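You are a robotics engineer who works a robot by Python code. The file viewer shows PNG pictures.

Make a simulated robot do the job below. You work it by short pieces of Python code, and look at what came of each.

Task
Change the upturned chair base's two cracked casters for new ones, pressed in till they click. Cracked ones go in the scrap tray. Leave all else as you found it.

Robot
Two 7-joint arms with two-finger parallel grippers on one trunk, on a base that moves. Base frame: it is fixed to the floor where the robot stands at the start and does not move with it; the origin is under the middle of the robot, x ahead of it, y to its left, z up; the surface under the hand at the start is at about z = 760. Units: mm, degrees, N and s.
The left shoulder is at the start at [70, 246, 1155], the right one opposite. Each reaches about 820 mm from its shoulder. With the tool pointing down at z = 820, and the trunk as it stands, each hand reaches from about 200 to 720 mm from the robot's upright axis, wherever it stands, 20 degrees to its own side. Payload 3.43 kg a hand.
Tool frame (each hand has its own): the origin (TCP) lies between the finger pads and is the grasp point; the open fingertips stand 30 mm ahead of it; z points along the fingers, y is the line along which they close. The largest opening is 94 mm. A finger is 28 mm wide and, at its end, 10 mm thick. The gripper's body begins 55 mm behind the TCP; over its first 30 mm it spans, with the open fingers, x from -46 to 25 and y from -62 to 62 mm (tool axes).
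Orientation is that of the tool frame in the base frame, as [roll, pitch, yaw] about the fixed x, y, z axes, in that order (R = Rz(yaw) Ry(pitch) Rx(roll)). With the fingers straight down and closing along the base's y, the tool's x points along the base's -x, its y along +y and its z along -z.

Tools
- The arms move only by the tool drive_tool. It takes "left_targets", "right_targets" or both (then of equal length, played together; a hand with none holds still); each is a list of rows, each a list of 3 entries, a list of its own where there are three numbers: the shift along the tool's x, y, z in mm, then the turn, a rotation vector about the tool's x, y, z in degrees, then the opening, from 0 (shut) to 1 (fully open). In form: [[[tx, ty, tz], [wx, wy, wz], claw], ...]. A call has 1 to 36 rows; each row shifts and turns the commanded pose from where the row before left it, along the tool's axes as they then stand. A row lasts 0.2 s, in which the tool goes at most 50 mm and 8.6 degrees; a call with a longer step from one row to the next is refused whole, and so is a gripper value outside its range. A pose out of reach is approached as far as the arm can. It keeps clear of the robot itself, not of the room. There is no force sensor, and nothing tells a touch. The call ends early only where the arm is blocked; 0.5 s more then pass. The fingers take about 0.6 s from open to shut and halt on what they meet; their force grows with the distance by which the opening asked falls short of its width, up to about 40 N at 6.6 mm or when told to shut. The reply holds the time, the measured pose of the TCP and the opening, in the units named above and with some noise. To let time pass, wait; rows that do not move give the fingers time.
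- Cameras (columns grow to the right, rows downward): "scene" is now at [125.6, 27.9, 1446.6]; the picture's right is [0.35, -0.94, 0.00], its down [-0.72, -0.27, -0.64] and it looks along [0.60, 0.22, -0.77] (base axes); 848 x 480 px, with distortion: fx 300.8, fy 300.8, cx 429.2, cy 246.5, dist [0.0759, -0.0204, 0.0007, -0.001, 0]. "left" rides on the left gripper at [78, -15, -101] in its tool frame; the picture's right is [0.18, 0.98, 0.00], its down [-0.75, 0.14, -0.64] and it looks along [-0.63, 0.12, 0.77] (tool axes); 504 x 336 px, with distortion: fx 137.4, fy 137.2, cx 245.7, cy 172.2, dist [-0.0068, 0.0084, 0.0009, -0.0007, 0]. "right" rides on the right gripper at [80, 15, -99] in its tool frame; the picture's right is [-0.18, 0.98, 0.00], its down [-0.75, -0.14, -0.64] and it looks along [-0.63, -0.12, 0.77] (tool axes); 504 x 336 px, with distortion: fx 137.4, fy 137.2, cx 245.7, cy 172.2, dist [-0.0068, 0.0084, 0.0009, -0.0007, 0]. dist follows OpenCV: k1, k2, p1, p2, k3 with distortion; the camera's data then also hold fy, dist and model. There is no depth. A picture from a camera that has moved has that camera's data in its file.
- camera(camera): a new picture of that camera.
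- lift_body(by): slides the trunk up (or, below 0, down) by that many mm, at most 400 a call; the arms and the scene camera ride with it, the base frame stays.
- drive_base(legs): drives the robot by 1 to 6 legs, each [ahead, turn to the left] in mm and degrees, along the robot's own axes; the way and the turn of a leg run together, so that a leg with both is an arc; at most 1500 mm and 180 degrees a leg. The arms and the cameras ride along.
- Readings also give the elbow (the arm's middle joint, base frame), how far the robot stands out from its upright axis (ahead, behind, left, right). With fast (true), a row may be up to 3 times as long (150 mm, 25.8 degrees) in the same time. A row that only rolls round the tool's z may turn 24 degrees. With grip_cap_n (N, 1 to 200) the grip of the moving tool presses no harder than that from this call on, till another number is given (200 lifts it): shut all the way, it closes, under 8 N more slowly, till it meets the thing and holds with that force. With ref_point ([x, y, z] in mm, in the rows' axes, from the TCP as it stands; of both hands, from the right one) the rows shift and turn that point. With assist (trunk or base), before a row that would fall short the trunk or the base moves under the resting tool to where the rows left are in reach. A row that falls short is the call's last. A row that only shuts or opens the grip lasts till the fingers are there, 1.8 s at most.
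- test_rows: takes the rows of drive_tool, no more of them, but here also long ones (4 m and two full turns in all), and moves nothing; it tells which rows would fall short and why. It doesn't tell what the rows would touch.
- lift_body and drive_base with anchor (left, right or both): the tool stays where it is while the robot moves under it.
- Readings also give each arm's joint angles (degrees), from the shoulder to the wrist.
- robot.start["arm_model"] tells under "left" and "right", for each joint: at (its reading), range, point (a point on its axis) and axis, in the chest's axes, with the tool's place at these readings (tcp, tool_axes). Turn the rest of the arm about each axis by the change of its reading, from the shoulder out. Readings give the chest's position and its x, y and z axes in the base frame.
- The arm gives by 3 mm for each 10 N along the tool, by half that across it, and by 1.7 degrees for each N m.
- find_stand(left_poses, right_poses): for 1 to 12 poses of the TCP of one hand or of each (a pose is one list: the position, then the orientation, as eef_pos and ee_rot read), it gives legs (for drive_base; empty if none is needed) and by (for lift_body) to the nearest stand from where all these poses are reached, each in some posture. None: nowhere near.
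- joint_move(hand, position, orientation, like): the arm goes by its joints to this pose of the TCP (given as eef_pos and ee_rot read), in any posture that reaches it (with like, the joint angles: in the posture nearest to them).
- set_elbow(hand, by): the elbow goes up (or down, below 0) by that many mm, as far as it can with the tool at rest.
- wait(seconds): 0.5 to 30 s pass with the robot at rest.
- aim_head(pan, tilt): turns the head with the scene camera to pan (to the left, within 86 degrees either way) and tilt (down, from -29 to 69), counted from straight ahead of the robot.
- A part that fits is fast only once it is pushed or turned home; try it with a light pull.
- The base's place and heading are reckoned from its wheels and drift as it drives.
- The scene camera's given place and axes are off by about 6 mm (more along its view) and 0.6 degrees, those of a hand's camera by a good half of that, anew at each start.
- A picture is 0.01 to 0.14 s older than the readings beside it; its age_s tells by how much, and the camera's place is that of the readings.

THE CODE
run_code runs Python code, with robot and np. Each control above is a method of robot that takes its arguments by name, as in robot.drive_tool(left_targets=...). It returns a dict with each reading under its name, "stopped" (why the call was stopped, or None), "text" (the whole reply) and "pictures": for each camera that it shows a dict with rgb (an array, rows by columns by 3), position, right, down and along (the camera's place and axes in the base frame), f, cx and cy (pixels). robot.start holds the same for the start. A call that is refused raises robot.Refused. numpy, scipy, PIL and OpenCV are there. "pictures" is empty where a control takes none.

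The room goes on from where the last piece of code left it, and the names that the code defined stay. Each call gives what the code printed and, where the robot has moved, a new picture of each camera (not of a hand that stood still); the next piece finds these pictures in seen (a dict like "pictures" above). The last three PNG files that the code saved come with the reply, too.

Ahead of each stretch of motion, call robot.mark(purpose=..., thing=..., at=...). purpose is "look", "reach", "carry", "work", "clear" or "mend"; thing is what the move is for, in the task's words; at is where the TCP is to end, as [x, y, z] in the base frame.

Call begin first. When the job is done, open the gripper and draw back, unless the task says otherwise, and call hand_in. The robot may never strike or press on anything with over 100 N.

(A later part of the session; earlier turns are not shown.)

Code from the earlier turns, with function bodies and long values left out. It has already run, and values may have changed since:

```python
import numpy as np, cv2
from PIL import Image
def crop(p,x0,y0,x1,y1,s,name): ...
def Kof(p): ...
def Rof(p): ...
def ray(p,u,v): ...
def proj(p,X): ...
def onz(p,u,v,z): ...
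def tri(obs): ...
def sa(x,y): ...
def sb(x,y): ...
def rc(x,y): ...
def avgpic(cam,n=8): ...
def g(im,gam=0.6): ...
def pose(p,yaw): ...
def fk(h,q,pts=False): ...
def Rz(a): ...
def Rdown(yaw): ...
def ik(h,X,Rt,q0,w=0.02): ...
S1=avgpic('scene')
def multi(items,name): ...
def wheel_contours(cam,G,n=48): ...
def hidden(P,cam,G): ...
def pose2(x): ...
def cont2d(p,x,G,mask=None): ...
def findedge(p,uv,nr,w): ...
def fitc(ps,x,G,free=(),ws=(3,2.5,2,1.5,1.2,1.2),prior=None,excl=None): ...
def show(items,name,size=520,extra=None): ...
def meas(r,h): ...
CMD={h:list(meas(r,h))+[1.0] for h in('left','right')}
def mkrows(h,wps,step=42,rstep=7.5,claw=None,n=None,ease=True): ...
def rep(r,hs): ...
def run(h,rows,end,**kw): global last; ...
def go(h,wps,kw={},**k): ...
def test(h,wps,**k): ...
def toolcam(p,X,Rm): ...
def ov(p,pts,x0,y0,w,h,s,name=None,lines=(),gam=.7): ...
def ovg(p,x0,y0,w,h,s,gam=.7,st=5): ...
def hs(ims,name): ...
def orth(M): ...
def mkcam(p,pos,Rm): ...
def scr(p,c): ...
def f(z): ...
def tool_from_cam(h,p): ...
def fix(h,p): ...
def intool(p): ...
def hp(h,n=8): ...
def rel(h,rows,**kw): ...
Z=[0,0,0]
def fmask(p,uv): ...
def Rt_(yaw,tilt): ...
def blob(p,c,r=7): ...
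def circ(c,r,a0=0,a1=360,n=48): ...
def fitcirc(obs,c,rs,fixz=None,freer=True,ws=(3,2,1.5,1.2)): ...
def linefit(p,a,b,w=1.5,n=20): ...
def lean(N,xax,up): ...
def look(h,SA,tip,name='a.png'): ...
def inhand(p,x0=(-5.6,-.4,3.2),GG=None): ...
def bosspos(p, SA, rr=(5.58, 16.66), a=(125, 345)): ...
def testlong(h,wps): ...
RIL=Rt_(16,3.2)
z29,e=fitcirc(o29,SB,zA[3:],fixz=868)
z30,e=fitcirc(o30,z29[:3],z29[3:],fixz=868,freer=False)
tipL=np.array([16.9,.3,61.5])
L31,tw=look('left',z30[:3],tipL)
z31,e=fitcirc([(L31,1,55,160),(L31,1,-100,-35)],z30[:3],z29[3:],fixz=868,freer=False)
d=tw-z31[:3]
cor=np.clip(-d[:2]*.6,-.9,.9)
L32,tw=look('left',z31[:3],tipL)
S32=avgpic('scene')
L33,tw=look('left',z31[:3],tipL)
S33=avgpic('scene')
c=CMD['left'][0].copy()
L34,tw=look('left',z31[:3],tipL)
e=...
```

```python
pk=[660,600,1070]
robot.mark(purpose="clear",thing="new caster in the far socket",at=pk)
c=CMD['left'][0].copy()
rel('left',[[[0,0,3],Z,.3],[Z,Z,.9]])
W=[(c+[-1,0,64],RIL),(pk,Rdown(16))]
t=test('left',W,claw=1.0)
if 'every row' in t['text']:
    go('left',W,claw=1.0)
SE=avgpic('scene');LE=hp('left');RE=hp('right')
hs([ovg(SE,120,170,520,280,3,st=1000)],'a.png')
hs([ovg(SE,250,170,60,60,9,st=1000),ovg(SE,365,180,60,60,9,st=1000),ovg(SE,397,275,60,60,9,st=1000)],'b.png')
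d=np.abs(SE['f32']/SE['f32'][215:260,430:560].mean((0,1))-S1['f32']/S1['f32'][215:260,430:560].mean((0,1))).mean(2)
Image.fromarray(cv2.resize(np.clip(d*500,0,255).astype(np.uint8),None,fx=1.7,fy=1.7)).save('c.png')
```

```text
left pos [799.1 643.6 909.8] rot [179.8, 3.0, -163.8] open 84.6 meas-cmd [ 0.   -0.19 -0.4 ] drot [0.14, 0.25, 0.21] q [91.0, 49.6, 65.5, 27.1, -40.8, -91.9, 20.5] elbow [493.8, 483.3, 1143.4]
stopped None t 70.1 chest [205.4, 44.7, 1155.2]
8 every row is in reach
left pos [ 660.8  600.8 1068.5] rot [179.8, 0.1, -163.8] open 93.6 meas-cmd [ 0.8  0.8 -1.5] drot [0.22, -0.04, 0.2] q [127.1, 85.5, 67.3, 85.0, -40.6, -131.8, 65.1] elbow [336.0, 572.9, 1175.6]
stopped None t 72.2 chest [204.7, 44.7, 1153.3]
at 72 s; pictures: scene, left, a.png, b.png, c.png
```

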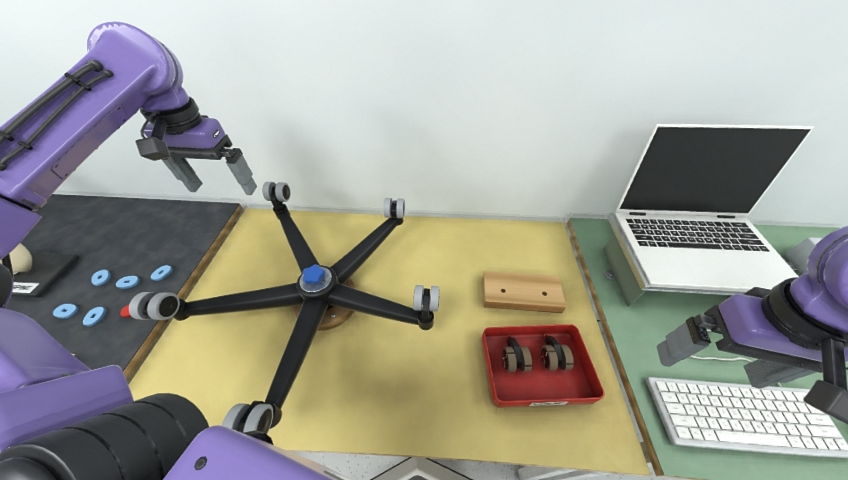

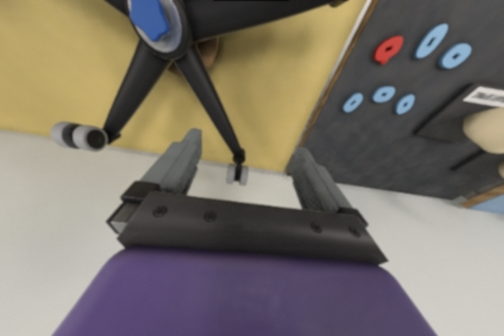

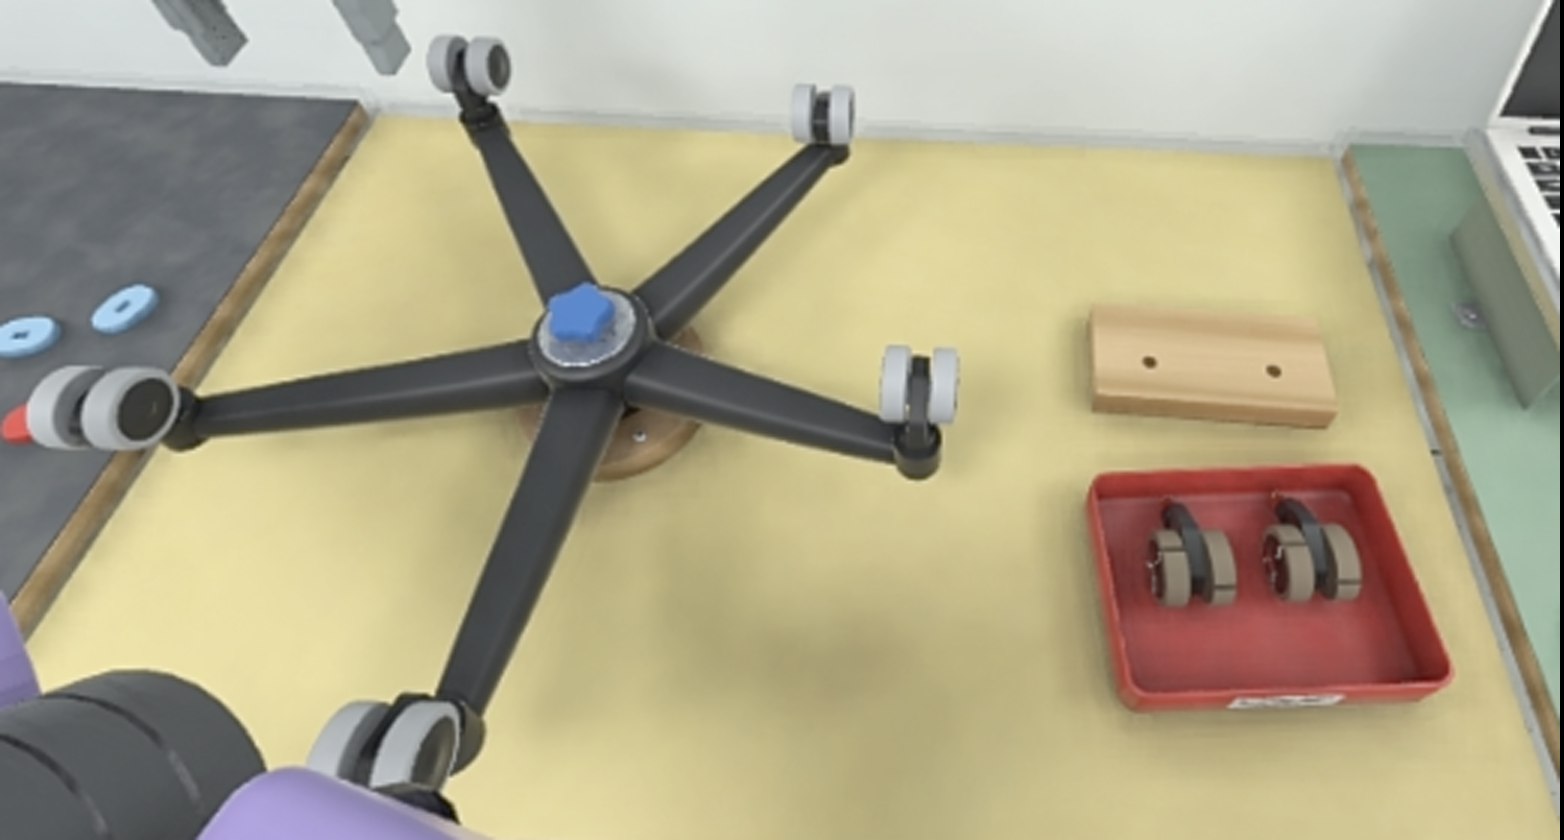

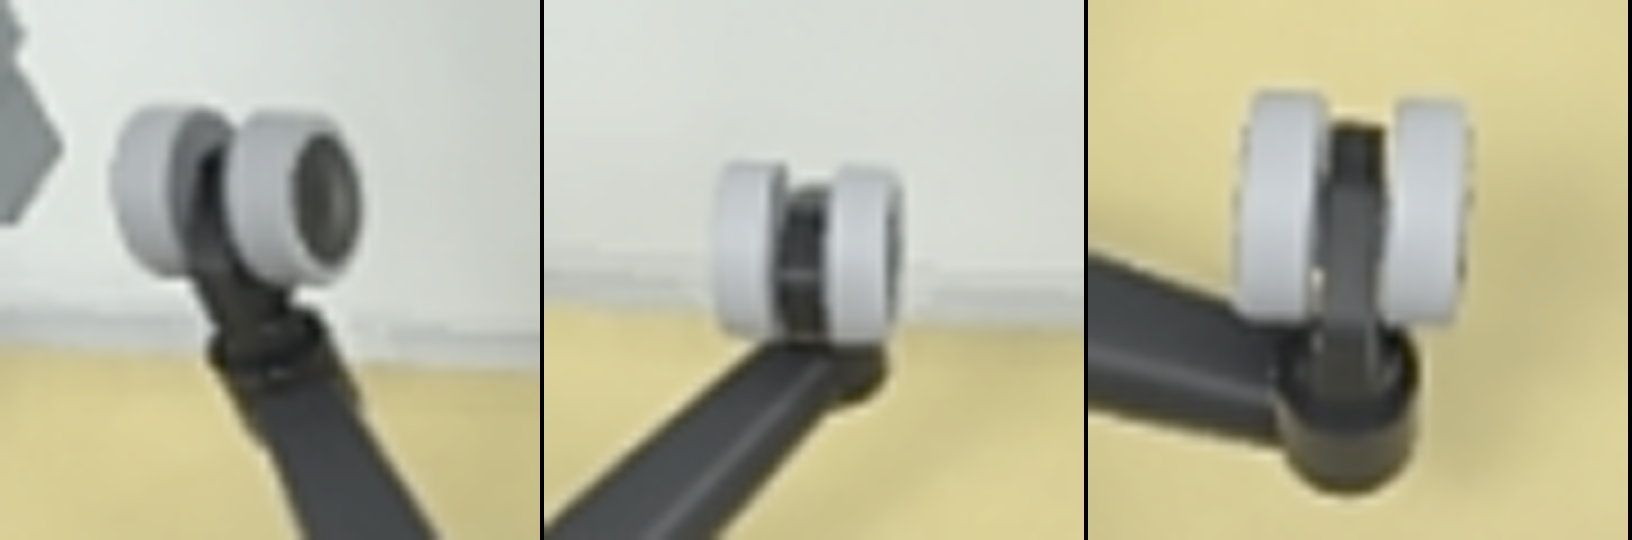

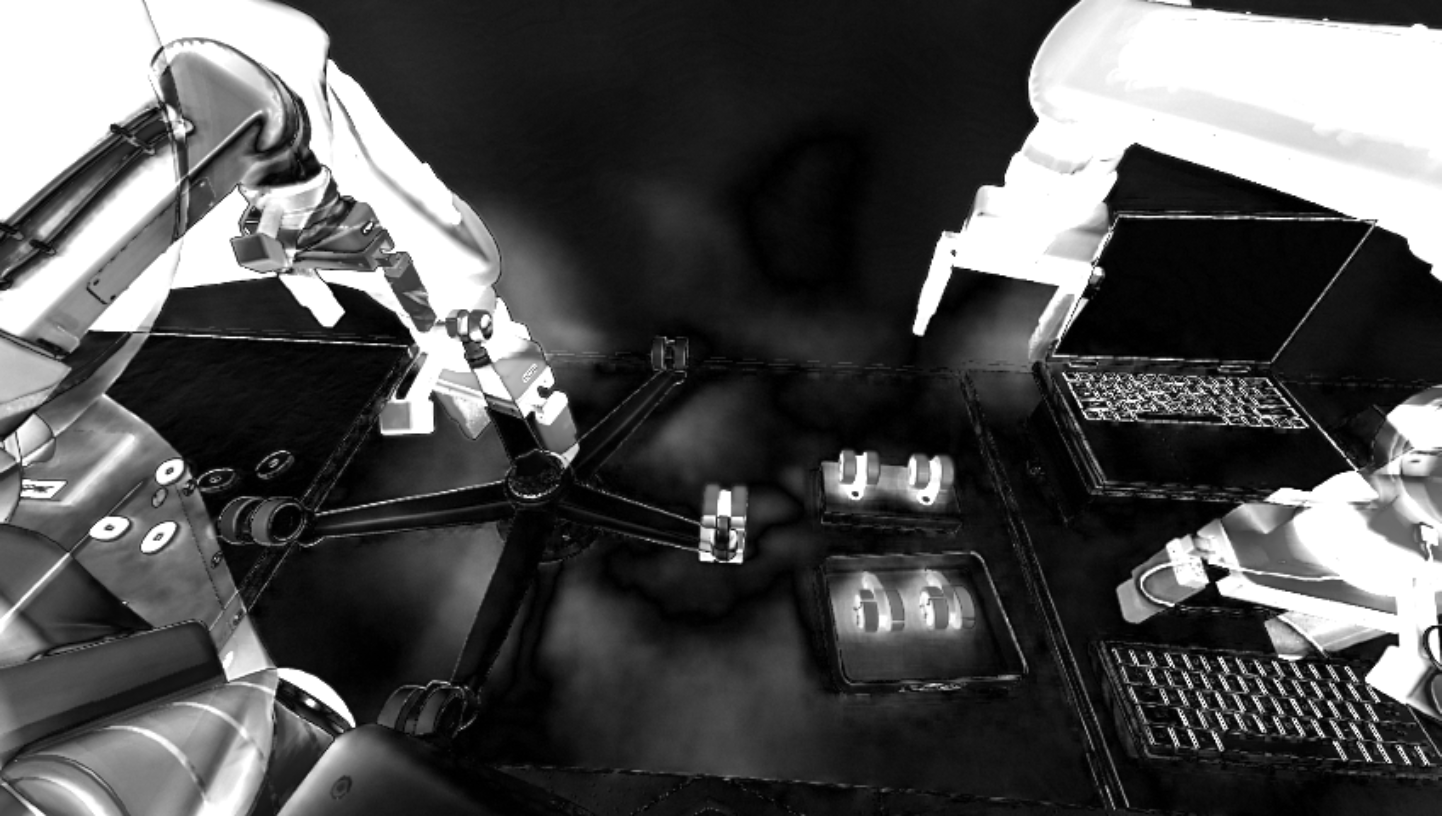

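Request:
hand_in()

```text
Handed in.
```

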